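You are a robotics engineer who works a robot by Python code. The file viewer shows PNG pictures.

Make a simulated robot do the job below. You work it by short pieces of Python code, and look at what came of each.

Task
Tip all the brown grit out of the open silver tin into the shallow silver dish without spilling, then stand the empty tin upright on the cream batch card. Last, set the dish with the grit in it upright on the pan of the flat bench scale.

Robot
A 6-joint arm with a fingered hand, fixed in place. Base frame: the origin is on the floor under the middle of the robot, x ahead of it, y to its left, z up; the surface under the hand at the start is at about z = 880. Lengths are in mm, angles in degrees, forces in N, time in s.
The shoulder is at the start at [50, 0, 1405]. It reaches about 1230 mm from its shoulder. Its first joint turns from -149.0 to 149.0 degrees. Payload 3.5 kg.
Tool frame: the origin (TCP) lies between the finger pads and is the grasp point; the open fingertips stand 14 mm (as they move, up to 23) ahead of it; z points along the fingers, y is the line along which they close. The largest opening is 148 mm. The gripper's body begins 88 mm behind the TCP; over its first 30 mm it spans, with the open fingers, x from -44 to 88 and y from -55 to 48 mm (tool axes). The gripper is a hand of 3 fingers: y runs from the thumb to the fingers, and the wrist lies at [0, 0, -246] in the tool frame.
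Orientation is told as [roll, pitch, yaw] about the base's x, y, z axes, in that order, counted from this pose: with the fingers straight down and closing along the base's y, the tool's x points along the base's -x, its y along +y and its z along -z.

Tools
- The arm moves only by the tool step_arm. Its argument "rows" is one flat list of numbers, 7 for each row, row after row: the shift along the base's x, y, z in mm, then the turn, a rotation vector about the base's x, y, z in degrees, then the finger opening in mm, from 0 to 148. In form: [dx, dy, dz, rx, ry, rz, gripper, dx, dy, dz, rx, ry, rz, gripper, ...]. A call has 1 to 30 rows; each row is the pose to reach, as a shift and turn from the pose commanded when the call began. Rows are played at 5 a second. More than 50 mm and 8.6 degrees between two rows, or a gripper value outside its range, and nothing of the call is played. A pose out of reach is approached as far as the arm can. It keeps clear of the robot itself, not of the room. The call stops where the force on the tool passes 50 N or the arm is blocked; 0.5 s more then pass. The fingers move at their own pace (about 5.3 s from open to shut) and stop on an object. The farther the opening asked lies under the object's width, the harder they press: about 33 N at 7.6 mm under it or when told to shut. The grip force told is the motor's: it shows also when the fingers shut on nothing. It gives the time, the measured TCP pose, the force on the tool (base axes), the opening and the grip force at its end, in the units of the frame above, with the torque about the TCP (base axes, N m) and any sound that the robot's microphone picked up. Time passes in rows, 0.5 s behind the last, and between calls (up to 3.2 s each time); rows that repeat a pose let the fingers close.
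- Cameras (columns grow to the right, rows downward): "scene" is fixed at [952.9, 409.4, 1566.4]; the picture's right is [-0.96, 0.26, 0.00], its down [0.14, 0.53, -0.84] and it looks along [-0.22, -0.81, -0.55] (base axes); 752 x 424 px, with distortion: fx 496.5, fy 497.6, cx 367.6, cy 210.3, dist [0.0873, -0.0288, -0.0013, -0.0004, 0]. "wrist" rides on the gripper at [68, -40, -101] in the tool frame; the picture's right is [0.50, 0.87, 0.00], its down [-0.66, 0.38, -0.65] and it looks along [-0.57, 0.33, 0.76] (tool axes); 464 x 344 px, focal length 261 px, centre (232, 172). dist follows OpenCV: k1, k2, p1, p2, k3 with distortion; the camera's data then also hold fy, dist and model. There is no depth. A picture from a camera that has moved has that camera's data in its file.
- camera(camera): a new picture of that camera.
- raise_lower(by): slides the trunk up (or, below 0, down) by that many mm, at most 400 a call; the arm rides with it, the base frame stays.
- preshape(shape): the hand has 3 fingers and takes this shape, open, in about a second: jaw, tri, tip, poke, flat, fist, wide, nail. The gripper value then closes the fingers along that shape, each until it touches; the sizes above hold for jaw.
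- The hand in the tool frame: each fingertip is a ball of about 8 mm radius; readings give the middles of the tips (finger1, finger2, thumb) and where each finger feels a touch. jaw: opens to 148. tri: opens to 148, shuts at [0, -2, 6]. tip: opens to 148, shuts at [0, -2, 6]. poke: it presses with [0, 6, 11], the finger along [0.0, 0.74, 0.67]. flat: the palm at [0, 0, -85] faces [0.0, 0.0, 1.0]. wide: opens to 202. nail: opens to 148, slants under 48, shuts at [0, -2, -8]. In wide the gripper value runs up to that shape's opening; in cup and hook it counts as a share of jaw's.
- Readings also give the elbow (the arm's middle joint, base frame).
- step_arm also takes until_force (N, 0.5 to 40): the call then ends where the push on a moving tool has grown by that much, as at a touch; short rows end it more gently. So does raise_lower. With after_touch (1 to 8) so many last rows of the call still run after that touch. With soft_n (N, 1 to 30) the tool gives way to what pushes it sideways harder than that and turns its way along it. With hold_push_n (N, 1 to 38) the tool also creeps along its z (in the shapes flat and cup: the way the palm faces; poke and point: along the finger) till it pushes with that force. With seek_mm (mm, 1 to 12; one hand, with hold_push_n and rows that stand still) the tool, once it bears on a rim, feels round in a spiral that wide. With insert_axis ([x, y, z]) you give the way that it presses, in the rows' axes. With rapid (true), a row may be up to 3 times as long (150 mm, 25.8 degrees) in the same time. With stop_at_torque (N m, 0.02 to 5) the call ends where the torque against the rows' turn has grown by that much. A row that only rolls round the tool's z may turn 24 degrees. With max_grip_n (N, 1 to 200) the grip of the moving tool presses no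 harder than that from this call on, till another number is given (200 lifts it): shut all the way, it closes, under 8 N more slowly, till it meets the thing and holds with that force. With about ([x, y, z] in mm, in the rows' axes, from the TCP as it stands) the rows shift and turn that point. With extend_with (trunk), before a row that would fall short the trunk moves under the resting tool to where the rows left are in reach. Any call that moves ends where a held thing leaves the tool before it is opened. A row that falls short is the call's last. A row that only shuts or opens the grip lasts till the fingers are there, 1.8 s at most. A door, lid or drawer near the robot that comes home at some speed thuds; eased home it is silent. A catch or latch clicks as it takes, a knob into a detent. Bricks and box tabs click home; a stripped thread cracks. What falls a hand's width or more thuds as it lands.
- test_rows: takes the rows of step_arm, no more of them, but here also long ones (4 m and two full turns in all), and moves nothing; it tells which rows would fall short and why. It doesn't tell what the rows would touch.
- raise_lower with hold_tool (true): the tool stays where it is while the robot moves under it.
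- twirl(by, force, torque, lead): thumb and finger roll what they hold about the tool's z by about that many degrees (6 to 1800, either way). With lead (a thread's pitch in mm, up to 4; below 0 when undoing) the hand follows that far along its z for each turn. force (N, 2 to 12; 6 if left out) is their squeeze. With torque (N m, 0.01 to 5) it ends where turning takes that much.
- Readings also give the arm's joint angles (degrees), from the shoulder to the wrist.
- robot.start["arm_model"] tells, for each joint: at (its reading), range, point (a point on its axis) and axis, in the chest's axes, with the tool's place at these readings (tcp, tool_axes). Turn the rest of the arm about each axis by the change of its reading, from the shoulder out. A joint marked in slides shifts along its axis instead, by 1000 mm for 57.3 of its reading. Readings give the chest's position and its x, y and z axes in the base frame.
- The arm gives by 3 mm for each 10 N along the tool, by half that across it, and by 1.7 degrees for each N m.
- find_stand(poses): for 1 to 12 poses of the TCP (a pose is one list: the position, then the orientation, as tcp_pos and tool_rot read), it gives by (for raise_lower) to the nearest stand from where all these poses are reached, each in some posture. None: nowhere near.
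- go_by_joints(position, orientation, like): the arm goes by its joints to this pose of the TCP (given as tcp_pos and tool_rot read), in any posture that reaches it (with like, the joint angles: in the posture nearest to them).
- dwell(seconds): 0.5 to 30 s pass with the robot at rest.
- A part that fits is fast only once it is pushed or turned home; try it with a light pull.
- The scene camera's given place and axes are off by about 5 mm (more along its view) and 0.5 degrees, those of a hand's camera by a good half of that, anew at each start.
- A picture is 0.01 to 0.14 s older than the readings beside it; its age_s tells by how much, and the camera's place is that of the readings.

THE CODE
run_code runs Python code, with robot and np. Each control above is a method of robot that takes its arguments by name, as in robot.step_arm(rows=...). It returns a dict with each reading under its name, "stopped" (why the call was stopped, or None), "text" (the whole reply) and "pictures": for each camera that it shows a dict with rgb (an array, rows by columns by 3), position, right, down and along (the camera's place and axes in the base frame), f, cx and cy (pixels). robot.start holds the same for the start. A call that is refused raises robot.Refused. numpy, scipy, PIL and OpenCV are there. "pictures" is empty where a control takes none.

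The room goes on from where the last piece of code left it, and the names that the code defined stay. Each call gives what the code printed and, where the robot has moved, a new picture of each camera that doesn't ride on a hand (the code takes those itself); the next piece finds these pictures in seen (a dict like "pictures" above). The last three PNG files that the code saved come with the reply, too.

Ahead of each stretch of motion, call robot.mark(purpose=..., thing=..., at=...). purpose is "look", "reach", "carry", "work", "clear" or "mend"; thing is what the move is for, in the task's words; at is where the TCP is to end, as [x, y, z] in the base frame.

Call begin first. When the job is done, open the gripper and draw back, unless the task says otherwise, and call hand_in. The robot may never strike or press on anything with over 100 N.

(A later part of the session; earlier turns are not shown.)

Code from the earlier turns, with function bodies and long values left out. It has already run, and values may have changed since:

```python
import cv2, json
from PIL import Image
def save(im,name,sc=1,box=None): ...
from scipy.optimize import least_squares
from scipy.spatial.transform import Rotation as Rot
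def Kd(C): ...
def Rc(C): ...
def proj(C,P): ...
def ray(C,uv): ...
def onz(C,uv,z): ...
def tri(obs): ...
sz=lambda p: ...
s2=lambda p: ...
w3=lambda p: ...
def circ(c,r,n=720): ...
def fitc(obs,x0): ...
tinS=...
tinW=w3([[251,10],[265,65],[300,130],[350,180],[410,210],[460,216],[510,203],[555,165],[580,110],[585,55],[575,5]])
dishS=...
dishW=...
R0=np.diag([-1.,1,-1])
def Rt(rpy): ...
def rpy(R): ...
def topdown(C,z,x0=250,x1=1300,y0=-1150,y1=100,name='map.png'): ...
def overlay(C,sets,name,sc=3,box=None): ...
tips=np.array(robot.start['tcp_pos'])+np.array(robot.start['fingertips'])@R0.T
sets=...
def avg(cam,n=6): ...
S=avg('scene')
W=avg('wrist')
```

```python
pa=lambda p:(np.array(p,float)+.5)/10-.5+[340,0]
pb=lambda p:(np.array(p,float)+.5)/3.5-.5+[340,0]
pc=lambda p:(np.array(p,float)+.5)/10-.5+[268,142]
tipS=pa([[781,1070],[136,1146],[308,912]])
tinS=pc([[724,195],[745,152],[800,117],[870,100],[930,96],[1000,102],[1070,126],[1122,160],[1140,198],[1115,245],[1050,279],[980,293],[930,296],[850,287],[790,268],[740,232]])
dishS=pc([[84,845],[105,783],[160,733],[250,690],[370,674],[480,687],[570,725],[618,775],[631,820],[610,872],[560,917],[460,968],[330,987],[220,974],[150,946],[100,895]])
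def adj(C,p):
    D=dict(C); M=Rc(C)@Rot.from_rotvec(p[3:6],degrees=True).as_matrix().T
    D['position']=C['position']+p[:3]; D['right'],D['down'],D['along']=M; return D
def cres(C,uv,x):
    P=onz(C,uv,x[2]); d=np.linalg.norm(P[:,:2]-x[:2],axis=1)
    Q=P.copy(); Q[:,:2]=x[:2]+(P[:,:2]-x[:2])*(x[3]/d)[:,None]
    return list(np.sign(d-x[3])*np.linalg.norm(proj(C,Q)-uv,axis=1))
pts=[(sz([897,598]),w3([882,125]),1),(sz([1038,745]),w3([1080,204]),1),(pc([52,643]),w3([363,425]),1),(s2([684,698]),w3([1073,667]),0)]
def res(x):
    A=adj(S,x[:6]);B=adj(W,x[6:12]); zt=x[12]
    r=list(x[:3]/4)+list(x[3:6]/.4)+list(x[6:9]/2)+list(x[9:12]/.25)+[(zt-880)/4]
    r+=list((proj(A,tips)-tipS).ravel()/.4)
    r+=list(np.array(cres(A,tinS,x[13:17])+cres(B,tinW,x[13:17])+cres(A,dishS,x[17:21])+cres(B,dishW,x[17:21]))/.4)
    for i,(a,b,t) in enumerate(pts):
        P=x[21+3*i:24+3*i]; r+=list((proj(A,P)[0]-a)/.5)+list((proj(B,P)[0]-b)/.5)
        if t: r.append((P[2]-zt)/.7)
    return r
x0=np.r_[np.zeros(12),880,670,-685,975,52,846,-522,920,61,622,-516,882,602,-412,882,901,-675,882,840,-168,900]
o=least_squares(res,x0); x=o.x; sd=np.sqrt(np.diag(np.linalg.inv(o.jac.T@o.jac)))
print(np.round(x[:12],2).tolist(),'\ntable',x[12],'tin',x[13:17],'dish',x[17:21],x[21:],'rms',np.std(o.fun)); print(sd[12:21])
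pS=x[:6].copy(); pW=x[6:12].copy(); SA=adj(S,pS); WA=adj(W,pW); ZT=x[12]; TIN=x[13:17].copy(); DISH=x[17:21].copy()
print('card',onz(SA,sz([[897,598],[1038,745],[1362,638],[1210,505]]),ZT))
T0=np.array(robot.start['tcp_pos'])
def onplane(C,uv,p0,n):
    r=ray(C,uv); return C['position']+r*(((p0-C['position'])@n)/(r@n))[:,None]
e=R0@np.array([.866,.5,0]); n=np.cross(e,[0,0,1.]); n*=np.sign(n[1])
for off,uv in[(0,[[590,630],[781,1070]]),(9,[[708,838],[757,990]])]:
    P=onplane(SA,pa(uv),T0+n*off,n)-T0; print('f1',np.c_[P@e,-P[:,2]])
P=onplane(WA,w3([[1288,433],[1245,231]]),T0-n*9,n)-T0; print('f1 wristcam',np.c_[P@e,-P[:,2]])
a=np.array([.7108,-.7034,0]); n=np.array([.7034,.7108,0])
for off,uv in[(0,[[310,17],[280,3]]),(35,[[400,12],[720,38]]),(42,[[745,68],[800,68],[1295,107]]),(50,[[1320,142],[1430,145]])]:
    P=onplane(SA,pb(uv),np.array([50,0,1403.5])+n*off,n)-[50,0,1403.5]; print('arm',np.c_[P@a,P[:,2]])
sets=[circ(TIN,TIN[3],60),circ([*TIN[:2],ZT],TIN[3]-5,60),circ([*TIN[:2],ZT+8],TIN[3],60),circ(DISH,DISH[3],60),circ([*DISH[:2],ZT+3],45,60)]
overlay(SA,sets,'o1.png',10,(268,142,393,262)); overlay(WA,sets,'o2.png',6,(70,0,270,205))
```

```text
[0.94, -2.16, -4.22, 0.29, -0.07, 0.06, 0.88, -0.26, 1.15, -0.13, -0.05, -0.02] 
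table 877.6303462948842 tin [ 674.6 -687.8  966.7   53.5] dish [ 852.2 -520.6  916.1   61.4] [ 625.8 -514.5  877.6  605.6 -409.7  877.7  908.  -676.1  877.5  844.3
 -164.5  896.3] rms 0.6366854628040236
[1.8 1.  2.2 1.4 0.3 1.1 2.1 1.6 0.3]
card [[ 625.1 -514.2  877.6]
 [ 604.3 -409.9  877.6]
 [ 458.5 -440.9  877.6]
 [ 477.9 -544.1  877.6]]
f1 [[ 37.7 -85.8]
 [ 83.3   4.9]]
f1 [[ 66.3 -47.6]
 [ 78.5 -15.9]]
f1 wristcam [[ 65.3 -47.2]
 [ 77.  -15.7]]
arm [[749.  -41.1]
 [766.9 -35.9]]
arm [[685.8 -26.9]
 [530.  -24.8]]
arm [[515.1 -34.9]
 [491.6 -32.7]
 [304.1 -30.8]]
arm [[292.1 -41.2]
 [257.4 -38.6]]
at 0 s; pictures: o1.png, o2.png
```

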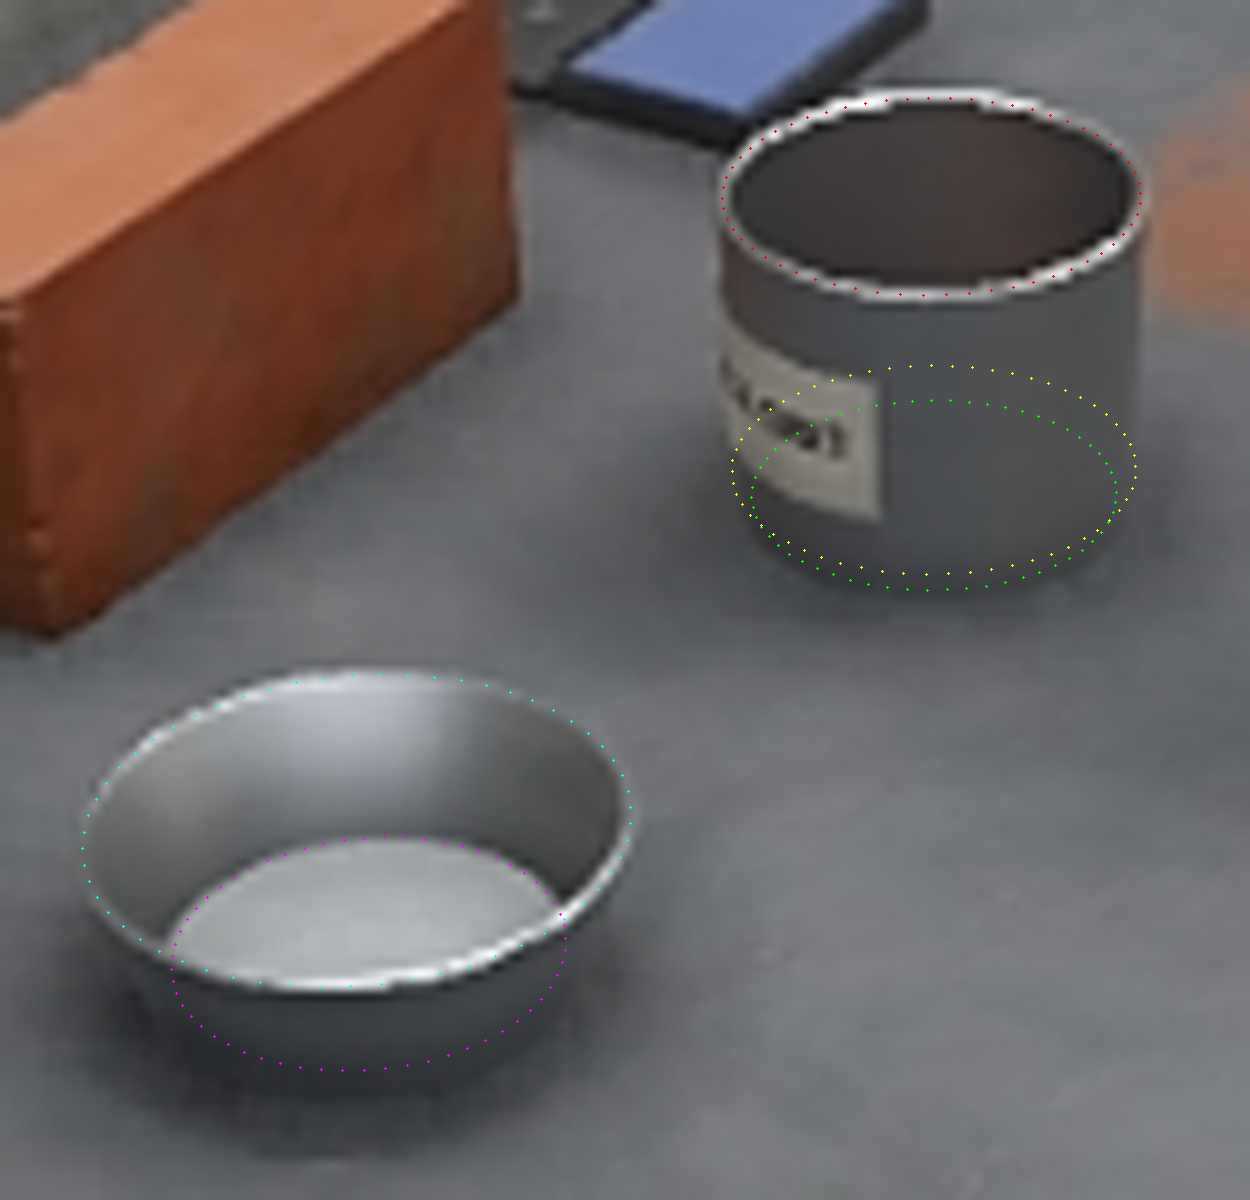

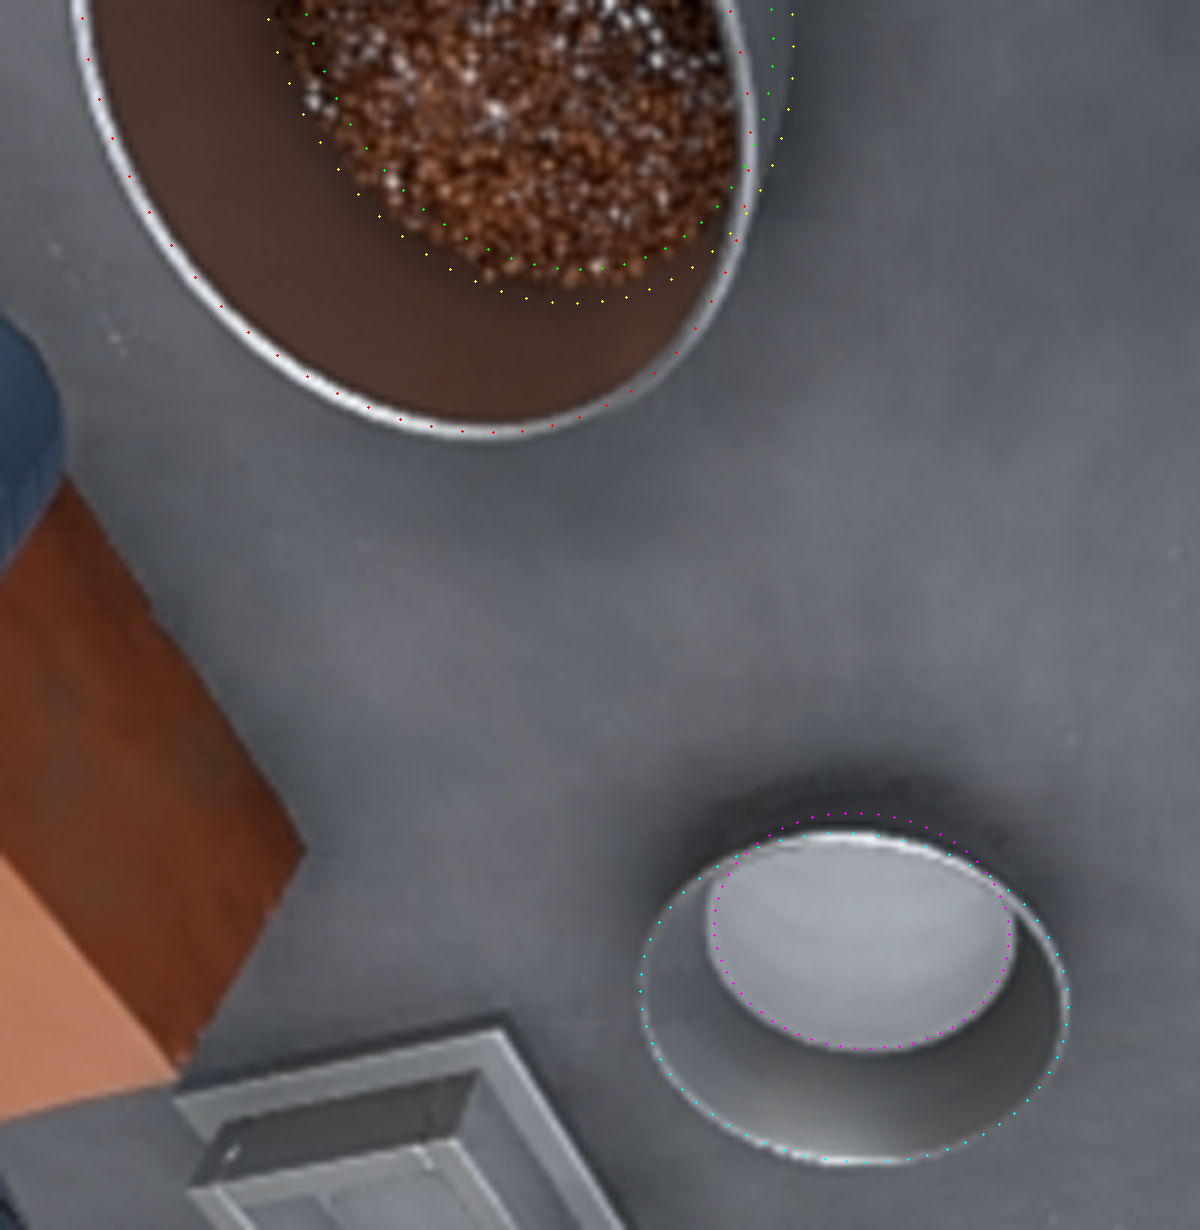

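```python
RT,HT=54.5,90.
def finger2d(s,n=12):
    a1=35+s*(4.0-35); q2=14.5+s*17.5; q3=8.5+s*10.5
    p=np.array([37,-88.]); out=[]
    for L,a in((49.7,a1),(33.6,a1-q2),(22.3,a1-q2-q3)):
        d=np.array([np.sin(np.radians(a)),np.cos(np.radians(a))])*L
        out+= [p+d*t for t in np.linspace(0,1,int(L*2))]; p=p+d
    return np.array(out)
print([finger2d(s)[-1] for s in(0,.2,.5,1)])
AZ=np.radians([30,150,270])
def fingers(s):
    F=finger2d(s); return [np.c_[F[:,0]*np.cos(a),F[:,0]*np.sin(a),F[:,1]] for a in AZ]
def near(P): # tin frame: rim centre at the origin, z up; signed distance to the wall
    rr=np.hypot(P[:,0],P[:,1]); Q=np.c_[P[:,:2]/rr[:,None]*RT,np.clip(P[:,2],-HT,0)]
    d=np.linalg.norm(P-Q,axis=1); d=np.where((rr<RT)&(P[:,2]<0),-d,d); return d,Q
def Rg(th,rho): # hand leans to -x; rho=0: thumb at the back(-x); rho=60: a finger in front
    B=np.array([[0,1,0],[1,0,0],[0,0,-1.]]).T
    return Rot.from_euler('y',-th,degrees=True).as_matrix()@B@Rot.from_euler('z',rho,degrees=True).as_matrix()
from scipy.optimize import minimize
def grasp(th,rho,dmin):
    R=Rg(th,rho)
    def place(x):
        F=[f@R.T for f in fingers(x[2])]; z=-dmin-max(f[-1,2] for f in F); t=np.array([x[0],x[1],z]); return [f+t for f in F],t
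    o=least_squares(lambda x:[near(f)[0].min()-8 for f in place(x)[0]],[8*np.sin(np.radians(th))*2*rho/60,0,0.0],x_scale=[10,10,.1],diff_step=None)
    F,t=place(o.x); Cs=[];Ns=[];Js=[];ks=[]
    for f,a in zip(F,AZ):
        d,Q=near(f); k=d.argmin(); Cs.append(Q[k]); Ns.append((Q[k]-f[k])/d[k]); ks.append((len(f)-1-k)/2)
        base=t+R@np.array([37*np.cos(a),37*np.sin(a),-88]); ax=R@np.array([-np.sin(a),np.cos(a),0]); Js.append(-np.cross(ax,Q[k]-base)/100)
    Cs=np.array(Cs);Ns=np.array(Ns)
    # internal forces along the three contact lines, equal finger torques
    pr=[(0,1),(1,2),(2,0)]; B=np.zeros((3,3,3))
    for m,(i,j) in enumerate(pr):
        u=Cs[j]-Cs[i];u/=np.linalg.norm(u);B[i,:,m]=u;B[j,:,m]=-u
    lam=np.linalg.solve(np.array([Js[i]@B[i] for i in range(3)]),np.ones(3)); f=B@lam
    fn=(f*Ns).sum(1); mu=np.linalg.norm(f-fn[:,None]*Ns,axis=1)/fn
    return dict(t=t,R=R,s=o.x[2],r=finger2d(o.x[2])[-1,0],mu=mu,az=np.degrees(np.arctan2(Cs[:,1],Cs[:,0])),dep=-Cs[:,2],k=ks,cost=o.cost)
for rho,ths,dms in((0,(15,20,25,30),(5,12)),(30,(20,25,30,35),(3,8)),(45,(25,30,35,40),(0,6)),(60,(25,30,35,40,45),(0,6))):
  for th in ths:
    for dm in dms:
        g=grasp(th,rho,dm); print(rho,th,dm,'t',g['t'],'r %.1f'%g['r'],'mu',np.round(g['mu'],2).tolist(),'az',g['az'],'dep',g['dep'],g['k'],'%.2f'%g['cost'])
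```

```text
[array([81.9,  6. ]), array([67.3, 10.9]), array([44.7, 13.6]), array([8.4, 6.5])]
0 15 5 t [-3.8 -0.  -2. ] r 63.9 mu [0.1, 0.1, 0.37] az [  62.7  -62.7 -180. ] dep [-0.  -0.  29.8] [np.float64(5.5), np.float64(5.5), np.float64(0.0)] 0.00
0 15 12 t [-3.4  0.  -9.2] r 64.3 mu [0.12, 0.12, 0.47] az [  63.9  -63.9 -180. ] dep [-0. -0. 37.] [np.float64(12.5), np.float64(12.5), np.float64(0.0)] 0.00
0 20 5 t [-5.4 -0.  -5.4] r 64.9 mu [0.1, 0.1, 0.49] az [  64.5  -64.5 -180. ] dep [-0.  -0.  38.3] [np.float64(6.0), np.float64(6.0), np.float64(0.0)] 0.00
0 20 12 t [ -4.7   0.  -12.6] r 65.6 mu [0.08, 0.08, 0.6] az [  66.1  -66.1 -180. ] dep [-0.  -0.  45.7] [np.float64(13.5), np.float64(13.5), np.float64(0.0)] 0.00
0 25 5 t [-7.3 -0.  -8.9] r 66.1 mu [0.11, 0.11, 0.62] az [  66.8  -66.8 -180. ] dep [-0.  -0.  46.9] [np.float64(6.5), np.float64(6.5), np.float64(0.0)] 0.00
0 25 12 t [ -6.2   0.  -16.3] r 67.2 mu [0.12, 0.12, 0.73] az [  68.7  -68.7 -180. ] dep [-0.  -0.  54.6] [np.float64(14.0), np.float64(14.0), np.float64(0.0)] 0.00
0 30 5 t [ -9.3  -0.  -12.6] r 67.6 mu [0.08, 0.08, 0.76] az [  69.9  -69.9 -180. ] dep [-0.  -0.  55.7] [np.float64(7.5), np.float64(7.5), np.float64(0.0)] 0.00
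0 30 12 t [ -8.   -0.  -20.2] r 69.0 mu [0.08, 0.08, 0.9] az [  72.4  -72.4 -180. ] dep [-0.  -0.  63.7] [np.float64(15.5), np.float64(15.5), np.float64(0.0)] 0.00
30 20 3 t [ -3.3   2.2 -11.4] r 64.7 mu [0.13, 0.04, 0.38] az [ 33.9 -89.4 146.4] dep [-0.  22.2 41.4] [np.float64(5.0), np.float64(0.0), np.float64(0.0)] 0.00
30 20 8 t [ -2.4   2.7 -16.7] r 65.2 mu [0.12, 0.1, 0.62] az [ 34.7 -98.2 145.6] dep [-0.  -0.  46.6] [np.float64(10.5), np.float64(30.0), np.float64(0.0)] 0.00
30 25 3 t [ -3.8   3.5 -17. ] r 65.9 mu [0.12, 0.05, 0.49] az [ 36.  -89.1 144.3] dep [-0.  27.1 51.3] [np.float64(6.0), np.float64(0.0), np.float64(0.0)] 0.00
30 25 8 t [ -2.4   3.3 -22.7] r 67.1 mu [0.17, 0.19, 0.78] az [  36.5 -102.3  143.8] dep [-0.  -0.  57.1] [np.float64(11.5), np.float64(36.5), np.float64(0.0)] 0.00
30 30 3 t [ -4.    4.5 -23. ] r 67.7 mu [0.22, 0.28, 0.88] az [  38.3 -106.2  142.2] dep [-0.  -0.  61.6] [np.float64(7.0), np.float64(37.5), np.float64(0.0)] 0.00
30 30 8 t [ -2.1   4.4 -29. ] r 69.3 mu [0.27, 0.31, 0.98] az [  38.9 -107.7  141.4] dep [-0. -0. 68.] [np.float64(13.0), np.float64(44.0), np.float64(0.0)] 0.00
30 35 3 t [ -3.9   6.  -29.1] r 69.5 mu [0.3, 0.35, 1.04] az [  41.5 -110.8  139.3] dep [-0.   3.  72.1] [np.float64(8.5), np.float64(42.0), np.float64(0.0)] 0.00
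30 35 8 t [ -1.4   6.  -35.6] r 71.5 mu [0.36, 0.36, 1.16] az [  42.3 -112.8  138.1] dep [-0.   3.  79.1] [np.float64(15.0), np.float64(49.5), np.float64(0.0)] 0.00
45 25 0 t [ -2.    2.2 -16.6] r 65.6 mu [0.05, 0.14, 0.37] az [  18.1 -101.7  129. ] dep [-0.  34.  46.4] [np.float64(3.5), np.float64(0.0), np.float64(0.0)] 0.00
45 25 6 t [ -0.1   2.6 -23.1] r 66.4 mu [0.17, 0.2, 0.43] az [  18.7 -100.1  127.4] dep [-0.  40.4 53. ] [np.float64(9.5), np.float64(0.0), np.float64(0.0)] 0.00
45 30 0 t [ -1.3   3.1 -22.9] r 67.0 mu [0.1, 0.17, 0.45] az [  19.4 -100.   126.1] dep [-0. 41. 56.] [np.float64(4.0), np.float64(0.0), np.float64(0.0)] 0.00
45 30 6 t [  1.3   3.8 -29.6] r 68.0 mu [0.15, 0.24, 0.52] az [ 20.3 -97.9 124. ] dep [-0.  47.6 62.9] [np.float64(11.0), np.float64(0.0), np.float64(0.0)] 0.00
45 35 0 t [  0.    4.3 -29.3] r 68.5 mu [0.05, 0.21, 0.53] az [ 21.1 -97.7 122.5] dep [-0.  48.1 65.8] [np.float64(5.5), np.float64(0.0), np.float64(0.0)] 0.00
45 35 6 t [  3.5   5.  -36.2] r 69.7 mu [0.1, 0.28, 0.62] az [ 22.1 -94.9 119.7] dep [-0.  54.9 72.9] [np.float64(13.0), np.float64(0.0), np.float64(0.0)] 0.00
45 40 0 t [  2.1   5.5 -35.8] r 70.2 mu [0.08, 0.24, 0.63] az [ 22.9 -94.9 118.1] dep [-0.  55.3 75.5] [np.float64(6.5), np.float64(0.0), np.float64(0.0)] 0.00
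45 40 6 t [  6.8   5.6 -43.6] r 72.3 mu [1.18, 0.43, 1.54] az [  23.4 -137.9  114.8] dep [-0.   0.1 83.7] [np.float64(15.0), np.float64(81.0), np.float64(0.0)] 0.00
60 25 0 t [ -1.    0.  -17.5] r 65.6 mu [0.07, 0.26, 0.26] az [   0.  -114.6  114.6] dep [-0.  41.6 41.6] [np.float64(3.5), np.float64(0.0), np.float64(0.0)] 0.00
60 25 6 t [  1.1   0.  -24.1] r 66.5 mu [0.12, 0.32, 0.32] az [   0.  -112.9  112.9] dep [-0.  48.1 48.1] [np.float64(10.0), np.float64(0.0), np.float64(0.0)] 0.00
60 30 0 t [  0.3   0.  -24. ] r 67.0 mu [0.06, 0.32, 0.32] az [   0.  -111.9  111.9] dep [-0.  50.2 50.2] [np.float64(4.5), np.float64(0.0), np.float64(0.0)] 0.00
60 30 6 t [  3.1   0.  -30.7] r 68.0 mu [0.1, 0.39, 0.39] az [   0.  -109.6  109.6] dep [-0. 57. 57.] [np.float64(11.5), np.float64(0.0), np.float64(0.0)] 0.00
60 35 0 t [  2.3   0.  -30.6] r 68.5 mu [0.07, 0.38, 0.38] az [   0.  -108.4  108.4] dep [-0.  58.9 58.9] [np.float64(5.5), np.float64(0.0), np.float64(0.0)] 0.00
60 35 6 t [ 12.   -0.  -72.6] r 105.0 mu [2.31, 1.47, 1.47] az [   0.  -149.2  149.2] dep [-0.  11.1 11.1] [np.float64(38.5), np.float64(104.5), np.float64(104.5)] 0.00
60 40 0 t [  5.2   0.  -37.2] r 70.0 mu [0.05, 0.44, 0.44] az [   0. -104.  104.] dep [-0.  67.5 67.5] [np.float64(7.0), np.float64(0.0), np.float64(0.0)] 0.00
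60 40 6 t [ 10.3   0.  -44.2] r 71.1 mu [0.13, 0.54, 0.54] az [  0.  -99.8  99.8] dep [-0.  74.6 74.6] [np.float64(15.0), np.float64(0.0), np.float64(0.0)] 0.00
60 45 0 t [  9.2  -0.  -43.6] r 71.4 mu [0.06, 0.52, 0.52] az [  0.  -98.4  98.4] dep [-0.  75.7 75.7] [np.float64(8.5), np.float64(0.0), np.float64(0.0)] 0.00
60 45 6 t [ 21.6  -0.  -66.9] r 88.8 mu [1.57, 1.32, 1.32] az [   0.  -147.7  147.7] dep [-0.  19.7 19.7] [np.float64(31.5), np.float64(102.0), np.float64(102.0)] 0.00
at 0 s; pictures: none, as the robot has not moved
```

```python
from scipy.spatial.transform import Slerp
Rz=lambda a:Rot.from_euler('z',a,degrees=True).as_matrix()
def dirv(a): return np.array([np.cos(np.radians(a)),np.sin(np.radians(a)),0])
def tilt(az,ang): return Rot.from_rotvec(np.cross([0,0,1.],dirv(az))*ang,degrees=True).as_matrix()
G=grasp(31,180,6); 
if G['r']>75: G2=grasp(31,60,6); G['t']=G2['t']; print(G2)
print(G)
FA=195.  # thumb azimuth at the grasp
RG=Rz(FA)@G['R']; rim=np.array([TIN[0],TIN[1],TIN[2]+1]); PG=rim+Rz(FA)@G['t']
print(PG,rpy(RG))
last=robot.start
def pose(): return np.array(last['tcp_pos'],float),Rt(last['tool_rot'])
def mkrows(poses,base=None):
    p0,Ra=base or pose(); rows=[]
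    for p,R,g in poses: rows+=list(p-p0)+list(Rot.from_matrix(R@Ra.T).as_rotvec(degrees=True))+[g]
    return [float(v) for v in rows]
def steps(poses,base=None):
    p0,Ra=base or pose(); out=[]
    for p,R,g in poses: out.append((np.linalg.norm(p-p0),np.degrees(Rot.from_matrix(R@Ra.T).magnitude()))); p0,Ra=p,R
    return np.array(out)
def ik(p,R):
    w=p-245.7*R[:,2]; a=np.arctan2(w[1],w[0]-50); L=np.hypot(w[1],w[0]-50)
    M=Rz(-np.degrees(a))@R; z=M[:,2]; j5=-np.degrees(np.arccos(z[0])); j4=np.degrees(np.arctan2(z[1],-z[2]))
    N=(Rot.from_euler('x',j4,degrees=True)*Rot.from_euler('y',-(j5+90),degrees=True)).as_matrix().T@M@R0.T
    j6=-134.7-(np.degrees(np.arctan2(N[1,0],N[0,0]))-44.7)
    return np.r_[w,-np.degrees(a),L,j4,j5,(j6+180)%360-180]
def ease(t,a=.25):
    t=np.clip(t,0,1); v=1/(1-a)
    return np.where(t<a,v*t*t/(2*a),np.where(t>1-a,1-v*(1-t)**2/(2*a),v*(t-a/2)))
def bez(P,t):
    P=[np.array(p,float) for p in P]
    while len(P)>1: P=[a+(b-a)*t for a,b in zip(P[:-1],P[1:])]
    return P[0]
def slerp(A,B,t): return Rot.from_rotvec(Rot.from_matrix(B@A.T).as_rotvec()*t).as_matrix()@A
p0,Ra=pose(); PP=PG+[0,0,85]
N=14
app=[(bez([p0,PP+[0,0,60],PP],ease(i/N)),slerp(Ra,RG,ease(i/N)),148) for i in range(1,N+1)]
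print(steps(app).max(0)); print(ik(p0,Ra),ik(PG,RG))
print(robot.test_rows(rows=mkrows(app))['text'])
BETA=50; DA=-150
def pourpose(lip,phi,da,G=G,beta=BETA):
    Rtin=tilt(da,phi)@Rz(da-beta); c=lip-Rtin@(RT*dirv(beta)); return c+Rtin@G['t'],Rtin@G['R']
lip=np.array([*DISH[:2],930])-20*dirv(DA)
pp=[pourpose(lip,f,DA) for f in(80,100,115,125,130)]
for p,R in pp: print(p,rpy(R),ik(p,R))
print(robot.test_rows(rows=mkrows([(PG,RG,148)]+[(p,R,148) for p,R in pp]))['text'])
print(robot.find_stand(poses=[[*map(float,PG),*map(float,rpy(RG))]]+[[*map(float,p),*map(float,rpy(R))] for p,R in pp])['text'])
```

```text
{'t': array([  3.7,   0. , -32.1]), 'R': array([[ 0.7,  0.4,  0.5],
       [ 0.5, -0.9,  0. ],
       [ 0.4,  0.3, -0.9]]), 's': np.float64(0.18660758193227445), 'r': np.float64(68.3132219848915), 'mu': array([0.1, 0.4, 0.4]), 'az': array([   0. , -108.8,  108.8]), 'dep': array([-0. , 58.8, 58.8]), 'k': [np.float64(11.5), np.float64(0.0), np.float64(0.0)], 'cost': np.float64(9.860761315262648e-28)}
{'t': array([  3.7,   0. , -32.1]), 'R': array([[ 0. , -0.9,  0.5],
       [-1. , -0. ,  0. ],
       [ 0. , -0.5, -0.9]]), 's': np.float64(-0.43807591468134455), 'r': np.float64(110.32353677564798), 'mu': array([1.5, 1.5, 2.5]), 'az': array([-149.2,  149.2,    0. ]), 'dep': array([ 7.6,  7.6, -0. ]), 'k': [np.float64(104.5), np.float64(104.5), np.float64(40.5)], 'cost': np.float64(1.735493991486226e-29)}
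[ 671.  -688.7  935.6] [-31.   0. -75.]
[20.   7.6]
[ 652.4 -595.4 1403.9   44.7  847.     0.   -90.  -134.7] [ 793.3 -656.  1146.3   41.4  991.3  -26.6 -106.5  -60.4]
would fall short: row 2, 3, 4, 5, 6, 7, 8, 9, 10, 11, 12, 13, 14 (row 2: the arm can't take that pose from this posture; short by 11.0 mm and 3.0 degrees; no clear posture reaches the last pose from here; with extend_with the robot looks for a place from which the rows are in reach)
fingertips at the last pose, as now bent (base frame): [[683.0, -612.0, 995.0], [720.0, -749.0, 995.0], [599.0, -708.0, 1058.0]]
[ 903.4 -487.8  975.8] [ 43.7  49.  -71.7] [ 784.5 -668.4 1092.5   42.3  993.1   61.4  -97.9  -35.3]
[ 887.7 -496.9  986.9] [ 74.3  49.  -48.3] [ 744.3 -691.6 1030.5   44.9  980.    79.7  -98.4  -41.5]
[ 874.3 -504.6  990.8] [ 95.   44.  -33.3] [ 727.7 -701.2  975.5   46.   975.1   93.6  -99.2  -45.3]
[ 865.  -509.9  991.1] [106.4  38.9 -25.6] [ 723.7 -703.5  937.    46.2  974.   102.9  -99.8  -47.7]
[ 860.4 -512.6  990.6] [111.5  35.9 -22.5] [ 723.9 -703.4  917.5   46.2  974.1  107.6 -100.1  -48.9]
would fall short: row 1, 2, 3, 4, 5, 6 (row 1: the arm can't take that pose from this posture; short by 241.0 mm and 80.0 degrees; no clear posture reaches the last pose from here; with extend_with the robot looks for a place from which the rows are in reach)
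fingertips at the last pose, as now bent (base frame): [[825.0, -508.0, 1066.0], [931.0, -553.0, 982.0], [833.0, -463.0, 931.0]]
by: None
at 0 s; pictures: scene
```

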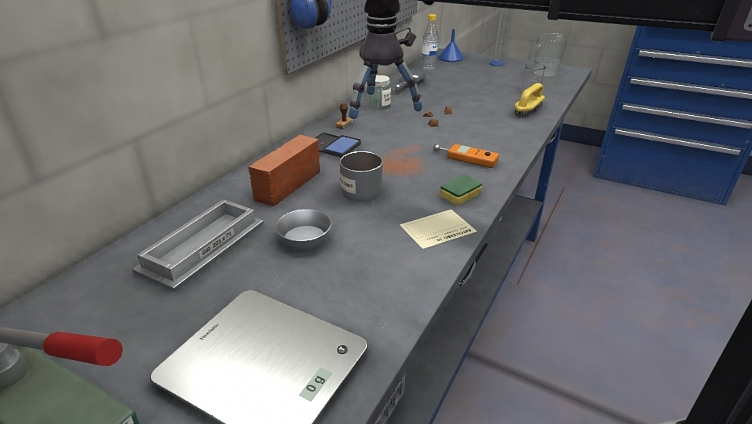

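```python
def T(rows,**k):
    try: print(rows if len(rows)<15 else len(rows)//7,robot.test_rows(rows=rows,**k)['text'].split('\nfingertips')[0])
    except Exception as e: print('ERR',e)
for r in([0,0,-2],[0,0,-5],[0,0,-10],[0,0,-20],[0,0,-40],[0,0,-100],[0,0,10],[0,0,30],[30,0,0],[0,100,0],[100,-100,0],[107,-106,0],[120,-120,0]): T(r+[0,0,0,148])
T([0,0,0,0,0,-60,148])
T([0,0,-100,0,0,0,148],extend_with='trunk')
w0=ik(p0,Ra)[:3]; w1=ik(PG,RG)[:3]; w1[2]=w0[2]
a2=[]
for i in range(1,N+1):
    R=slerp(Ra,RG,ease(i/N)); a2.append((w0+(w1-w0)*ease(i/N)+245.7*R[:,2],R,148))
T(mkrows(a2))
print(robot.find_stand(poses=[[*map(float,PG),*map(float,rpy(RG))]])['text'])
for dz in(2,5,10,20,40): print(dz,robot.find_stand(poses=[[650,-595,1000,0,0,0],[650,-595,1000+dz,0,0,0]])['text'])
print([m for m in dir(robot) if not m.startswith('_')])
```

```text
[0, 0, -2, 0, 0, 0, 148] every row is in reach
[0, 0, -5, 0, 0, 0, 148] would fall short: row 1 (row 1: the arm can't take that pose from this posture; short by 5.0 mm and 0.0 degrees; no clear posture reaches the last pose from here; with extend_with the robot looks for a place from which the rows are in reach)
[0, 0, -10, 0, 0, 0, 148] would fall short: row 1 (row 1: the arm can't take that pose from this posture; short by 10.0 mm and 0.0 degrees; no clear posture reaches the last pose from here; with extend_with the robot looks for a place from which the rows are in reach)
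[0, 0, -20, 0, 0, 0, 148] would fall short: row 1 (row 1: the arm can't take that pose from this posture; short by 20.0 mm and 0.0 degrees; no clear posture reaches the last pose from here; with extend_with the robot looks for a place from which the rows are in reach)
[0, 0, -40, 0, 0, 0, 148] would fall short: row 1 (row 1: the arm can't take that pose from this posture; short by 39.0 mm and 0.0 degrees; no clear posture reaches the last pose from here; with extend_with the robot looks for a place from which the rows are in reach)
[0, 0, -100, 0, 0, 0, 148] would fall short: row 1 (row 1: the arm can't take that pose from this posture; short by 99.0 mm and 0.0 degrees; the last pose is in reach with the trunk moved by -100.0 mm; with extend_with the robot looks for a place from which the rows are in reach)
[0, 0, 10, 0, 0, 0, 148] would fall short: row 1 (row 1: the arm can't take that pose from this posture; short by 10.0 mm and 0.0 degrees; no clear posture reaches the last pose from here; with extend_with the robot looks for a place from which the rows are in reach)
[0, 0, 30, 0, 0, 0, 148] would fall short: row 1 (row 1: the arm can't take that pose from this posture; short by 31.0 mm and 0.0 degrees; no clear posture reaches the last pose from here; with extend_with the robot looks for a place from which the rows are in reach)
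[30, 0, 0, 0, 0, 0, 148] every row is in reach
[0, 100, 0, 0, 0, 0, 148] every row is in reach
[100, -100, 0, 0, 0, 0, 148] every row is in reach
[107, -106, 0, 0, 0, 0, 148] would fall short: row 1 (row 1: joint 2, 3 at its end (1 is at the shoulder); short by 4.0 mm and 0.0 degrees; no clear posture reaches the last pose from here; with extend_with the robot looks for a place from which the rows are in reach)
[120, -120, 0, 0, 0, 0, 148] would fall short: row 1 (row 1: joint 2, 3 at its end (1 is at the shoulder); short by 22.0 mm and 0.0 degrees; no clear posture reaches the last pose from here; with extend_with the robot looks for a place from which the rows are in reach)
[0, 0, 0, 0, 0, -60, 148] every row is in reach
[0, 0, -100, 0, 0, 0, 148] would fall short: row 1 (row 1: the arm can't take that pose from this posture; short by 99.0 mm and 0.0 degrees; the last pose is in reach with the trunk moved by -100.0 mm; with extend_with the robot looks for a place from which the rows are in reach)
14 every row is in reach
by: None
2 by: None
5 by: None
10 by: None
20 by: None
40 by: None
['Refused', 'start']
at 0 s; pictures: scene
```

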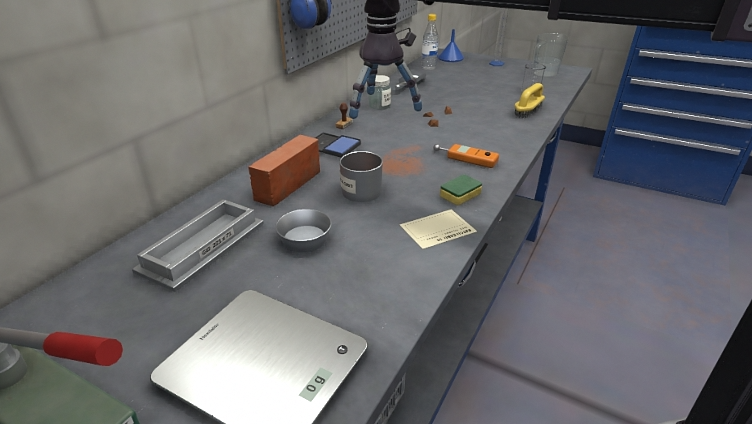

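```python
LW=245.7
def ring(r,z,n=24): t=np.linspace(0,2*np.pi,n,endpoint=False); return np.c_[r*np.cos(t),r*np.sin(t),np.full(n,z)]
def handpts(s):
    F=np.vstack([f[::6] for f in fingers(s)]+[f[-1:] for f in fingers(s)])
    B=np.vstack([ring(46,-88),ring(48,-100),ring(32,-145),ring(38,-180)])
    P=np.vstack([F,B,[[68,-40,-105],[60,-35,-130],[0,0,-246]]]); r=np.r_[np.full(len(F),9),np.zeros(len(B)),22,5,45]
    return P,r
TINP=np.vstack([ring(RT,z,72) for z in np.linspace(0,-HT,19)])
def clear(P,r):
    rr=np.hypot(*(P[:,:2]-DISH[:2]).T)
    dd=(np.hypot(rr-61.5,P[:,2]-DISH[2])-1-r).min()
    q=(P[:,:2]-[908,-676]); a=q@dirv(-135)[:2]; b=q@dirv(-45)[:2]
    db=(np.linalg.norm(np.c_[a-np.clip(a,0,220),b-np.clip(b,0,70),np.maximum(P[:,2]-995,0)],axis=1)-r).min()
    return np.array([(P[:,2]-r).min()-ZT,dd,db])
def tinpose(p,R,G): Rtin=R@G['R'].T; return p-Rtin@G['t'],Rtin
def report(p,R,G):
    c,Rtin=tinpose(p,R,G); H,r=handpts(G['s']); dn=Rtin.T@[0,0,-1.]; b=np.degrees(np.arctan2(dn[1],dn[0]))
    print('phi %.0f beta %.0f'%(np.degrees(np.arccos(np.clip(Rtin[2,2],-1,1))),b),'lip',c+Rtin@(RT*dirv(b)),'tin',clear(TINP@Rtin.T+c,0),'hand',clear(H@R.T+p,r),'ik',ik(p,R))
FA=205.; RG=Rz(FA)@G['R']; PG=rim+Rz(FA)@G['t']; report(PG,RG,G)
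def pp2(phi,beta,wz,back,waz=-142,G=G):
    w=G['t']-LW*G['R'][:,2]
    Rtin=tilt(0,phi)@Rz(-beta); v=Rtin@(w-RT*dirv(beta)); da=waz-np.degrees(np.arctan2(v[1],v[0]))
    lip=np.array([*DISH[:2],wz-v[2]])-back*dirv(da)
    return pourpose(lip,phi,da,G,beta)+(da,)
for phi,beta in((80,140),(85,130),(90,120),(95,110),(100,100),(105,90),(110,80),(115,70),(120,59),(125,47),(128,40)):
    p,R,da=pp2(phi,beta,942,20); print('%.0f'%da,end=' '); report(p,R,G)
p1,R1,_=pp2(80,135,1246,20); wA=ik(PG,RG)[:3]+[0,0,100]; wB=ik(p1,R1)[:3]
print(np.degrees(Rot.from_matrix(R1@RG.T).magnitude()))
for t in np.linspace(0,1,11):
    R=slerp(RG,R1,t); report(wA+(wB-wA)*t+LW*R[:,2],R,G)
```

```text
phi 0 beta 0 lip [ 625.2 -710.8  967.7] tin [  0.1 127.  102.2] hand [ 31.3 108.9  40.8] ik [ 785.9 -635.9 1146.3   40.8  972.6  -28.7 -102.2  -69. ]
-165 phi 80 beta 140 lip [ 871.6 -515.5  950. ] tin [ 56.8  25.3 111.1] hand [10.2  3.3 71.3] ik [ 714.8 -638.   942.    43.8  921.4  104.1  -78.7   46.5]
-170 phi 85 beta 130 lip [ 871.9 -517.   950.8] tin [ 65.4  30.  108.8] hand [ 9.2  5.6 71.8] ik [ 711.9 -642.   942.    44.1  922.1  105.1  -79.    34.9]
-173 phi 90 beta 120 lip [ 872.1 -518.1  948.9] tin [ 71.3  31.9 107. ] hand [ 9.1  5.  79.3] ik [ 708.3 -646.   942.    44.5  922.3  105.2  -79.5   23.5]
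-175 phi 95 beta 110 lip [ 872.2 -518.8  945.1] tin [ 67.5  31.6 105.5] hand [10.7  0.2 90.7] ik [ 704.4 -649.9  942.    44.8  922.2  104.7  -80.3   12.3]
-176 phi 100 beta 100 lip [ 872.2 -519.1  940.3] tin [ 62.7  30.1 104.8] hand [14.8 -8.3 92.8] ik [ 700.3 -653.4  942.    45.1  921.8  103.9  -81.2    1.2]
-175 phi 105 beta 90 lip [ 872.2 -518.9  935.6] tin [ 57.9  28.5 105. ] hand [19.3 -1.3 95.1] ik [ 696.2 -656.5  942.    45.5  921.1  102.9  -82.2   -9.7]
-174 phi 110 beta 80 lip [ 872.1 -518.5  931.8] tin [ 54.2  28.  105.9] hand [19.3  8.5 84.5] ik [ 692.2 -659.1  942.    45.7  920.2  102.2  -83.1  -20.3]
-172 phi 115 beta 70 lip [ 872.  -517.7  930. ] tin [ 52.3  29.1 107.4] hand [19.3  7.8 75.7] ik [ 688.3 -661.2  942.    46.   919.   101.8  -84.1  -30.8]
-168 phi 120 beta 59 lip [ 871.8 -516.5  929.2] tin [ 51.6  31.1 109. ] hand [19.3 -1.6 68.1] ik [ 684.2 -663.1  942.    46.3  917.6  101.5  -84.9  -41.8]
-164 phi 125 beta 47 lip [ 871.4 -515.   931.1] tin [ 53.5  34.1 110.4] hand [17.5 -2.4 62.3] ik [ 680.1 -664.4  942.    46.5  915.7  101.8  -85.5  -53.2]
-161 phi 128 beta 40 lip [ 871.1 -514.   934.8] tin [ 57.1  36.7 110.6] hand [13.9  4.7 59.9] ik [ 677.9 -665.   942.    46.6  914.6  102.6  -85.8  -59.7]
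155.31290761076255
phi 0 beta 0 lip [ 625.2 -710.8 1067.7] tin [100.1 141.1 102.2] hand [131.3 148.3  45.8] ik [ 785.9 -635.9 1246.3   40.8  972.6  -28.7 -102.2  -69. ]
phi 10 beta 67 lip [ 655.5 -685.5 1052.4] tin [ 86.2 111.2 154.3] hand [114.2 142.   92.2] ik [ 778.7 -636.3 1246.2   41.1  967.4  -18.1 -112.4  -60.6]
phi 20 beta 73 lip [ 652.1 -627.1 1047.4] tin [ 85.4  95.1 195.1] hand [106.3 133.6 138.8] ik [ 771.4 -636.7 1246.2   41.4  962.2   -4.9 -120.8  -49.5]
phi 30 beta 79 lip [ 660.4 -571.4 1052.9] tin [ 97.4  93.3 225.5] hand [108.1 108.9 178. ] ik [ 764.1 -637.1 1246.2   41.7  957.    11.  -126.4  -35.5]
phi 40 beta 86 lip [ 679.5 -522.5 1068. ] tin [121.1 105.4 245.4] hand [119.4  99.2 206.9] ik [ 756.9 -637.6 1246.2   42.   951.9   29.  -128.5  -19.3]
phi 49 beta 92 lip [ 707.4 -484.3 1091.3] tin [154.4 131.1 260.4] hand [139.4 107.7 225.9] ik [ 749.6 -638.  1246.1   42.4  946.8   46.9 -126.5   -3. ]
phi 57 beta 100 lip [ 741.4 -459.6 1120.8] tin [194.3 166.4 272.6] hand [166.7 130.4 240.3] ik [ 742.3 -638.4 1246.1   42.7  941.7   62.8 -120.8   11.1]
phi 65 beta 108 lip [ 778.3 -450.3 1154. ] tin [237.9 206.2 281.7] hand [199.3 161.2 246.7] ik [ 735.1 -638.8 1246.1   43.   936.7   75.8 -112.4   22.3]
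phi 71 beta 116 lip [ 814.7 -457.3 1187.9] tin [281.2 246.8 287.4] hand [234.8 195.9 249.2] ik [ 727.8 -639.3 1246.1   43.3  931.7   86.3 -102.2   30.9]
phi 76 beta 125 lip [ 847.  -479.9 1219.8] tin [320.9 284.8 289.9] hand [270.5 231.2 251.7] ik [ 720.5 -639.7 1246.    43.7  926.7   95.   -90.7   37.3]
phi 80 beta 135 lip [ 871.8 -516.3 1246.9] tin [353.6 317.7 289.4] hand [303.9 264.5 254.3] ik [ 713.3 -640.1 1246.    44.   921.8  102.4  -78.5   42.1]
at 0 s; pictures: none, as the robot has not moved
```

```python
def show(r):
    global last
    last=r; print(r['text']); print('stopped:',r['stopped'])
def go(poses,**k):
    st=steps(poses).max(0); assert st[0]<50 and st[1]<8.6,st
    r=robot.step_arm(rows=mkrows(poses),**k); show(r); return r
Wtool_p=R0.T@pW[:3]; Wtool_r=R0.T@pW[3:]
def wcam(n=3):
    C=avg('wrist',n); R=pose()[1]; return adj(C,np.r_[R@Wtool_p,R@Wtool_r])
def scam(n=4): return adj(avg('scene',n),pS)
p0,Ra=pose(); w0=ik(p0,Ra)[:3]; w1=ik(PG,RG)[:3]; w1[2]=w0[2]-2
N=14; a2=[]
for i in range(1,N+1):
    t=ease(i/N); R=slerp(Ra,RG,t); a2.append((w0+(w1-w0)*t+LW*R[:,2],R,148))
T(mkrows(a2)); print(a2[-1][0],rpy(RG))
robot.mark(purpose='reach',thing='open silver tin',at=[float(v) for v in PG])
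r=go(a2)
if r['stopped'] is None:
    show(robot.raise_lower(by=float(PG[2]+90-pose()[0][2])))
W1=wcam(); S1=scam()
p,R=pose(); tp=p+np.array(last['fingertips'])@R.T
sets=[circ(TIN,TIN[3],60),circ([*TIN[:2],ZT],TIN[3]-5,60),tp]
overlay(W1,sets,'o2.png',3); overlay(S1,sets,'o1.png',5,(240,20,480,240))
```

```text
14 every row is in reach
[ 671.2 -689.3 1191.3] [-31.   0. -65.]
time: 3.4
tcp_pos: [669.6, -688.9, 1194.1]
tool_rot: [-30.8, 0.0, -65.2]
wrist_force: [0.8, -0.9, 0.1]
moment: [0.03, -0.02, 0.03]
opening: 148.0
grip_force: 0.1
shape: jaw
fingertips: [[71.3, 41.3, 6.5], [-71.1, 41.4, 5.4], [0.1, -81.7, 5.8]]
joint angles: [40.9, 0.0, 15.3, 15.1, -28.5, -102.1, -68.7]
elbow: [707.5, -575.2, 1401.6]
joints allow a turn about the tool's z of: [0.0, 0.0]
trunk travel left (down, up): [-920.0, 50.0]
chest position: [0.6, 0.1, 1405.0]
chest axes: [[1.0, 0.0, 0.0], [0.0, 1.0, 0.0001], [0.0, -0.0001, 1.0]]
stopped: None
time: 5.7
tcp_pos: [669.8, -690.3, 1024.6]
tool_rot: [-30.8, 0.0, -65.2]
wrist_force: [0.5, -0.3, -0.2]
moment: [0.0, -0.01, -0.02]
opening: 148.0
grip_force: 0.0
shape: jaw
fingertips: [[71.3, 41.3, 6.5], [-71.1, 41.4, 5.4], [0.1, -81.7, 5.8]]
joint angles: [40.9, 0.0, 15.3, 15.1, -28.6, -102.1, -68.8]
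elbow: [711.0, -571.7, 1236.0]
trunk travel left (down, up): [-751.0, 219.0]
chest position: [1.8, 0.3, 1235.8]
chest axes: [[1.0, 0.0, 0.0], [0.0, 1.0, 0.0001], [0.0, -0.0001, 1.0]]
stopped: None
at 6 s; pictures: scene, o2.png, o1.png
```

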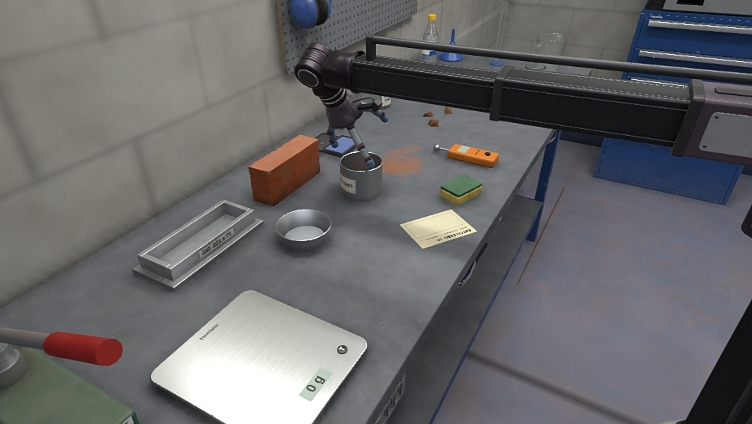

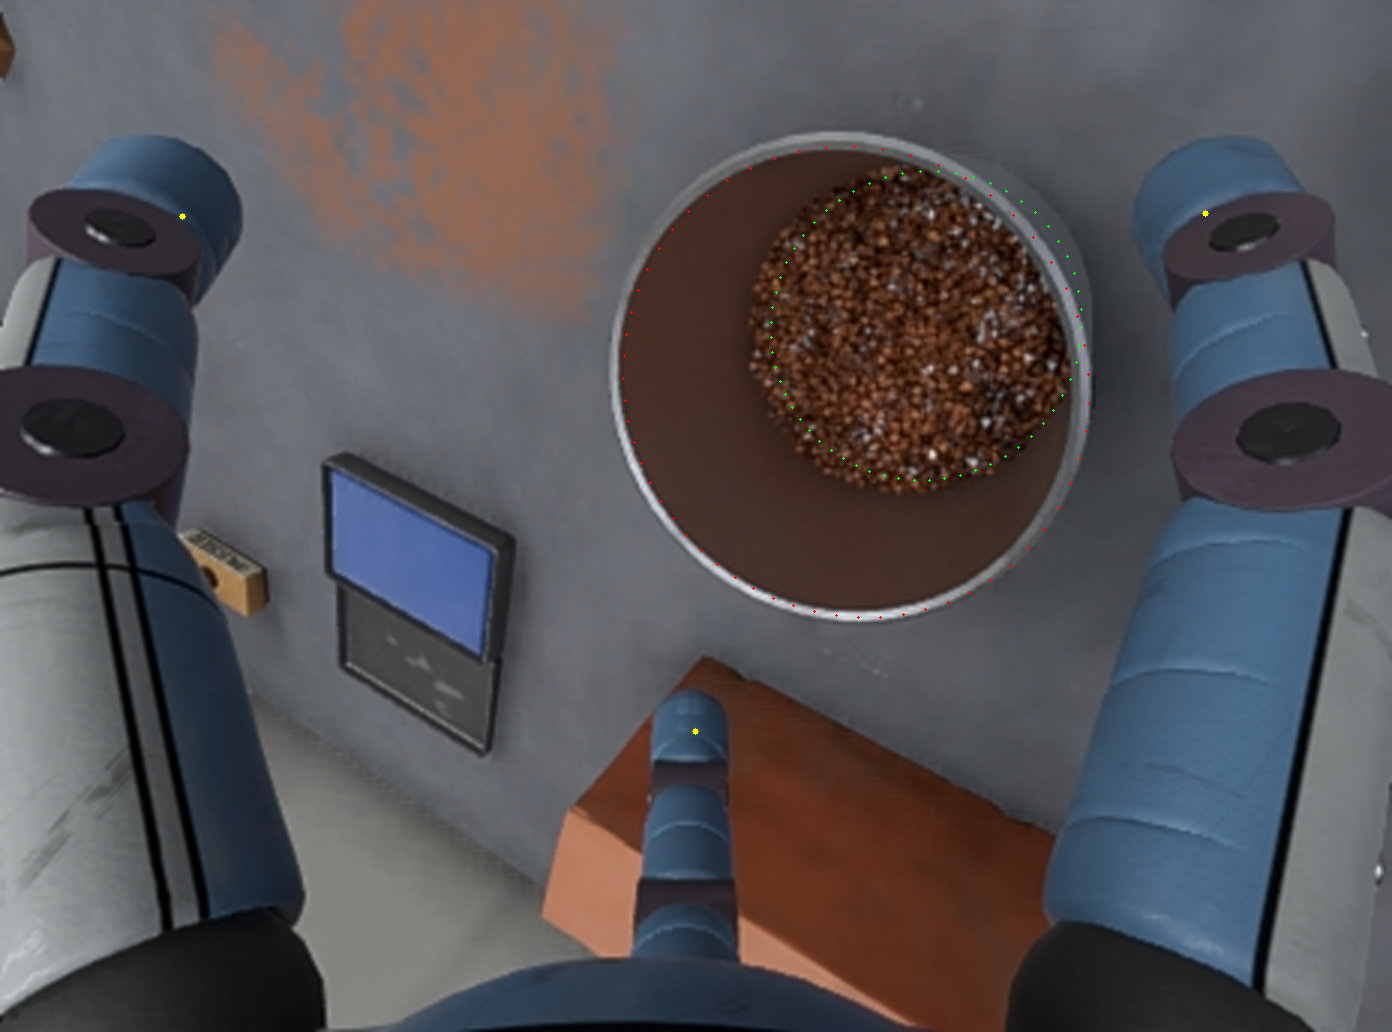

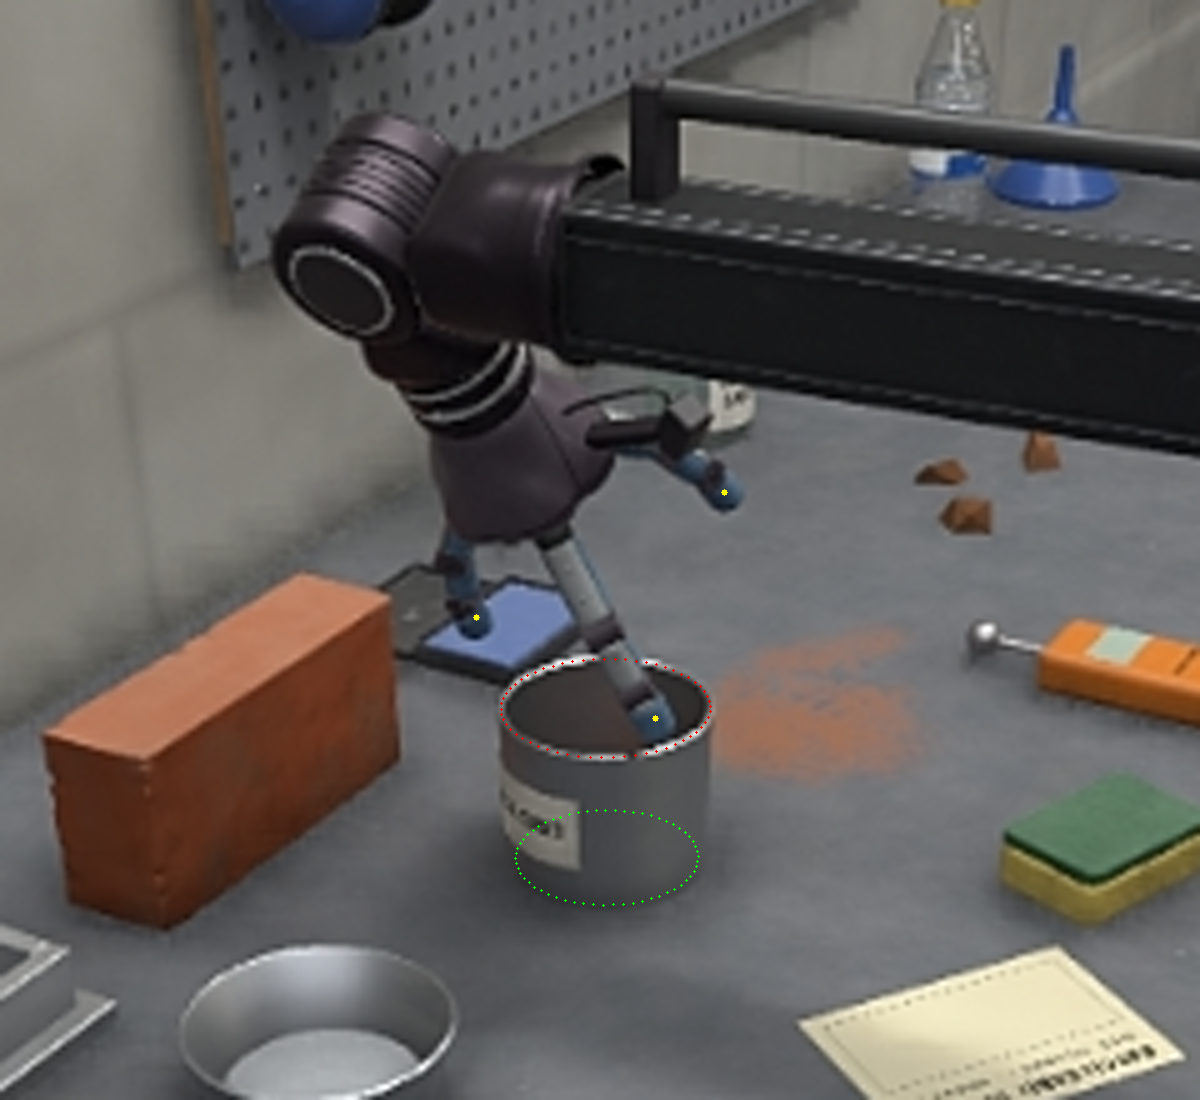

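```python
tinW1=w3([[615,365],[630,285],[680,205],[750,157],[835,138],[920,156],[1000,205],[1060,285],[1085,380],[1068,475],[1020,555],[940,603],[860,617],[770,600],[690,545],[635,460]])
print(fitc([(SA,tinS),(WA,tinW),(W1,tinW1)],TIN)); print(fitc([(SA,tinS),(W1,tinW1)],TIN)); print(fitc([(WA,tinW),(W1,tinW1)],TIN))
for rr in(53.2,53.6):
    o=least_squares(lambda x:cres(W1,tinW1,np.r_[x,rr]),TIN[:3]); print(rr,o.x,np.std(o.fun))
print('needed tcp',o.x+[0,0,1]+Rz(FA)@G['t'],'now',pose()[0])
# wrist housing size
p,R=pose(); w=p-LW*R[:,2]; a=np.r_[w[:2]-[50,0],0]; a/=np.linalg.norm(a); ax=np.cross(a,R[:,2]); ax/=np.linalg.norm(ax); b=np.cross(ax,a)
cy=lambda r,h:np.array([w+h*ax+r*(np.cos(t)*a+np.sin(t)*b) for t in np.linspace(0,6.28,50)])
overlay(S1,[cy(28,42),cy(28,-42),cy(19,48)],'o1.png',10,(280,25,400,125))
```

```text
(array([ 673.5, -688.7,  966.9,   54.1]), np.float64(0.5440345055600999))
(array([ 673.5, -689.3,  966. ,   54.4]), np.float64(0.42167060392661615))
(array([ 673. , -686.9,  971.9,   52.6]), np.float64(0.3652551891932958))
53.2 [ 673.1 -687.7  970. ] 0.436331324784576
53.6 [ 673.3 -688.2  968.8] 0.4363313249674556
needed tcp [ 669.9 -689.7  937.7] now [ 669.8 -690.3 1024.6]
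at 6 s; pictures: o1.png
```

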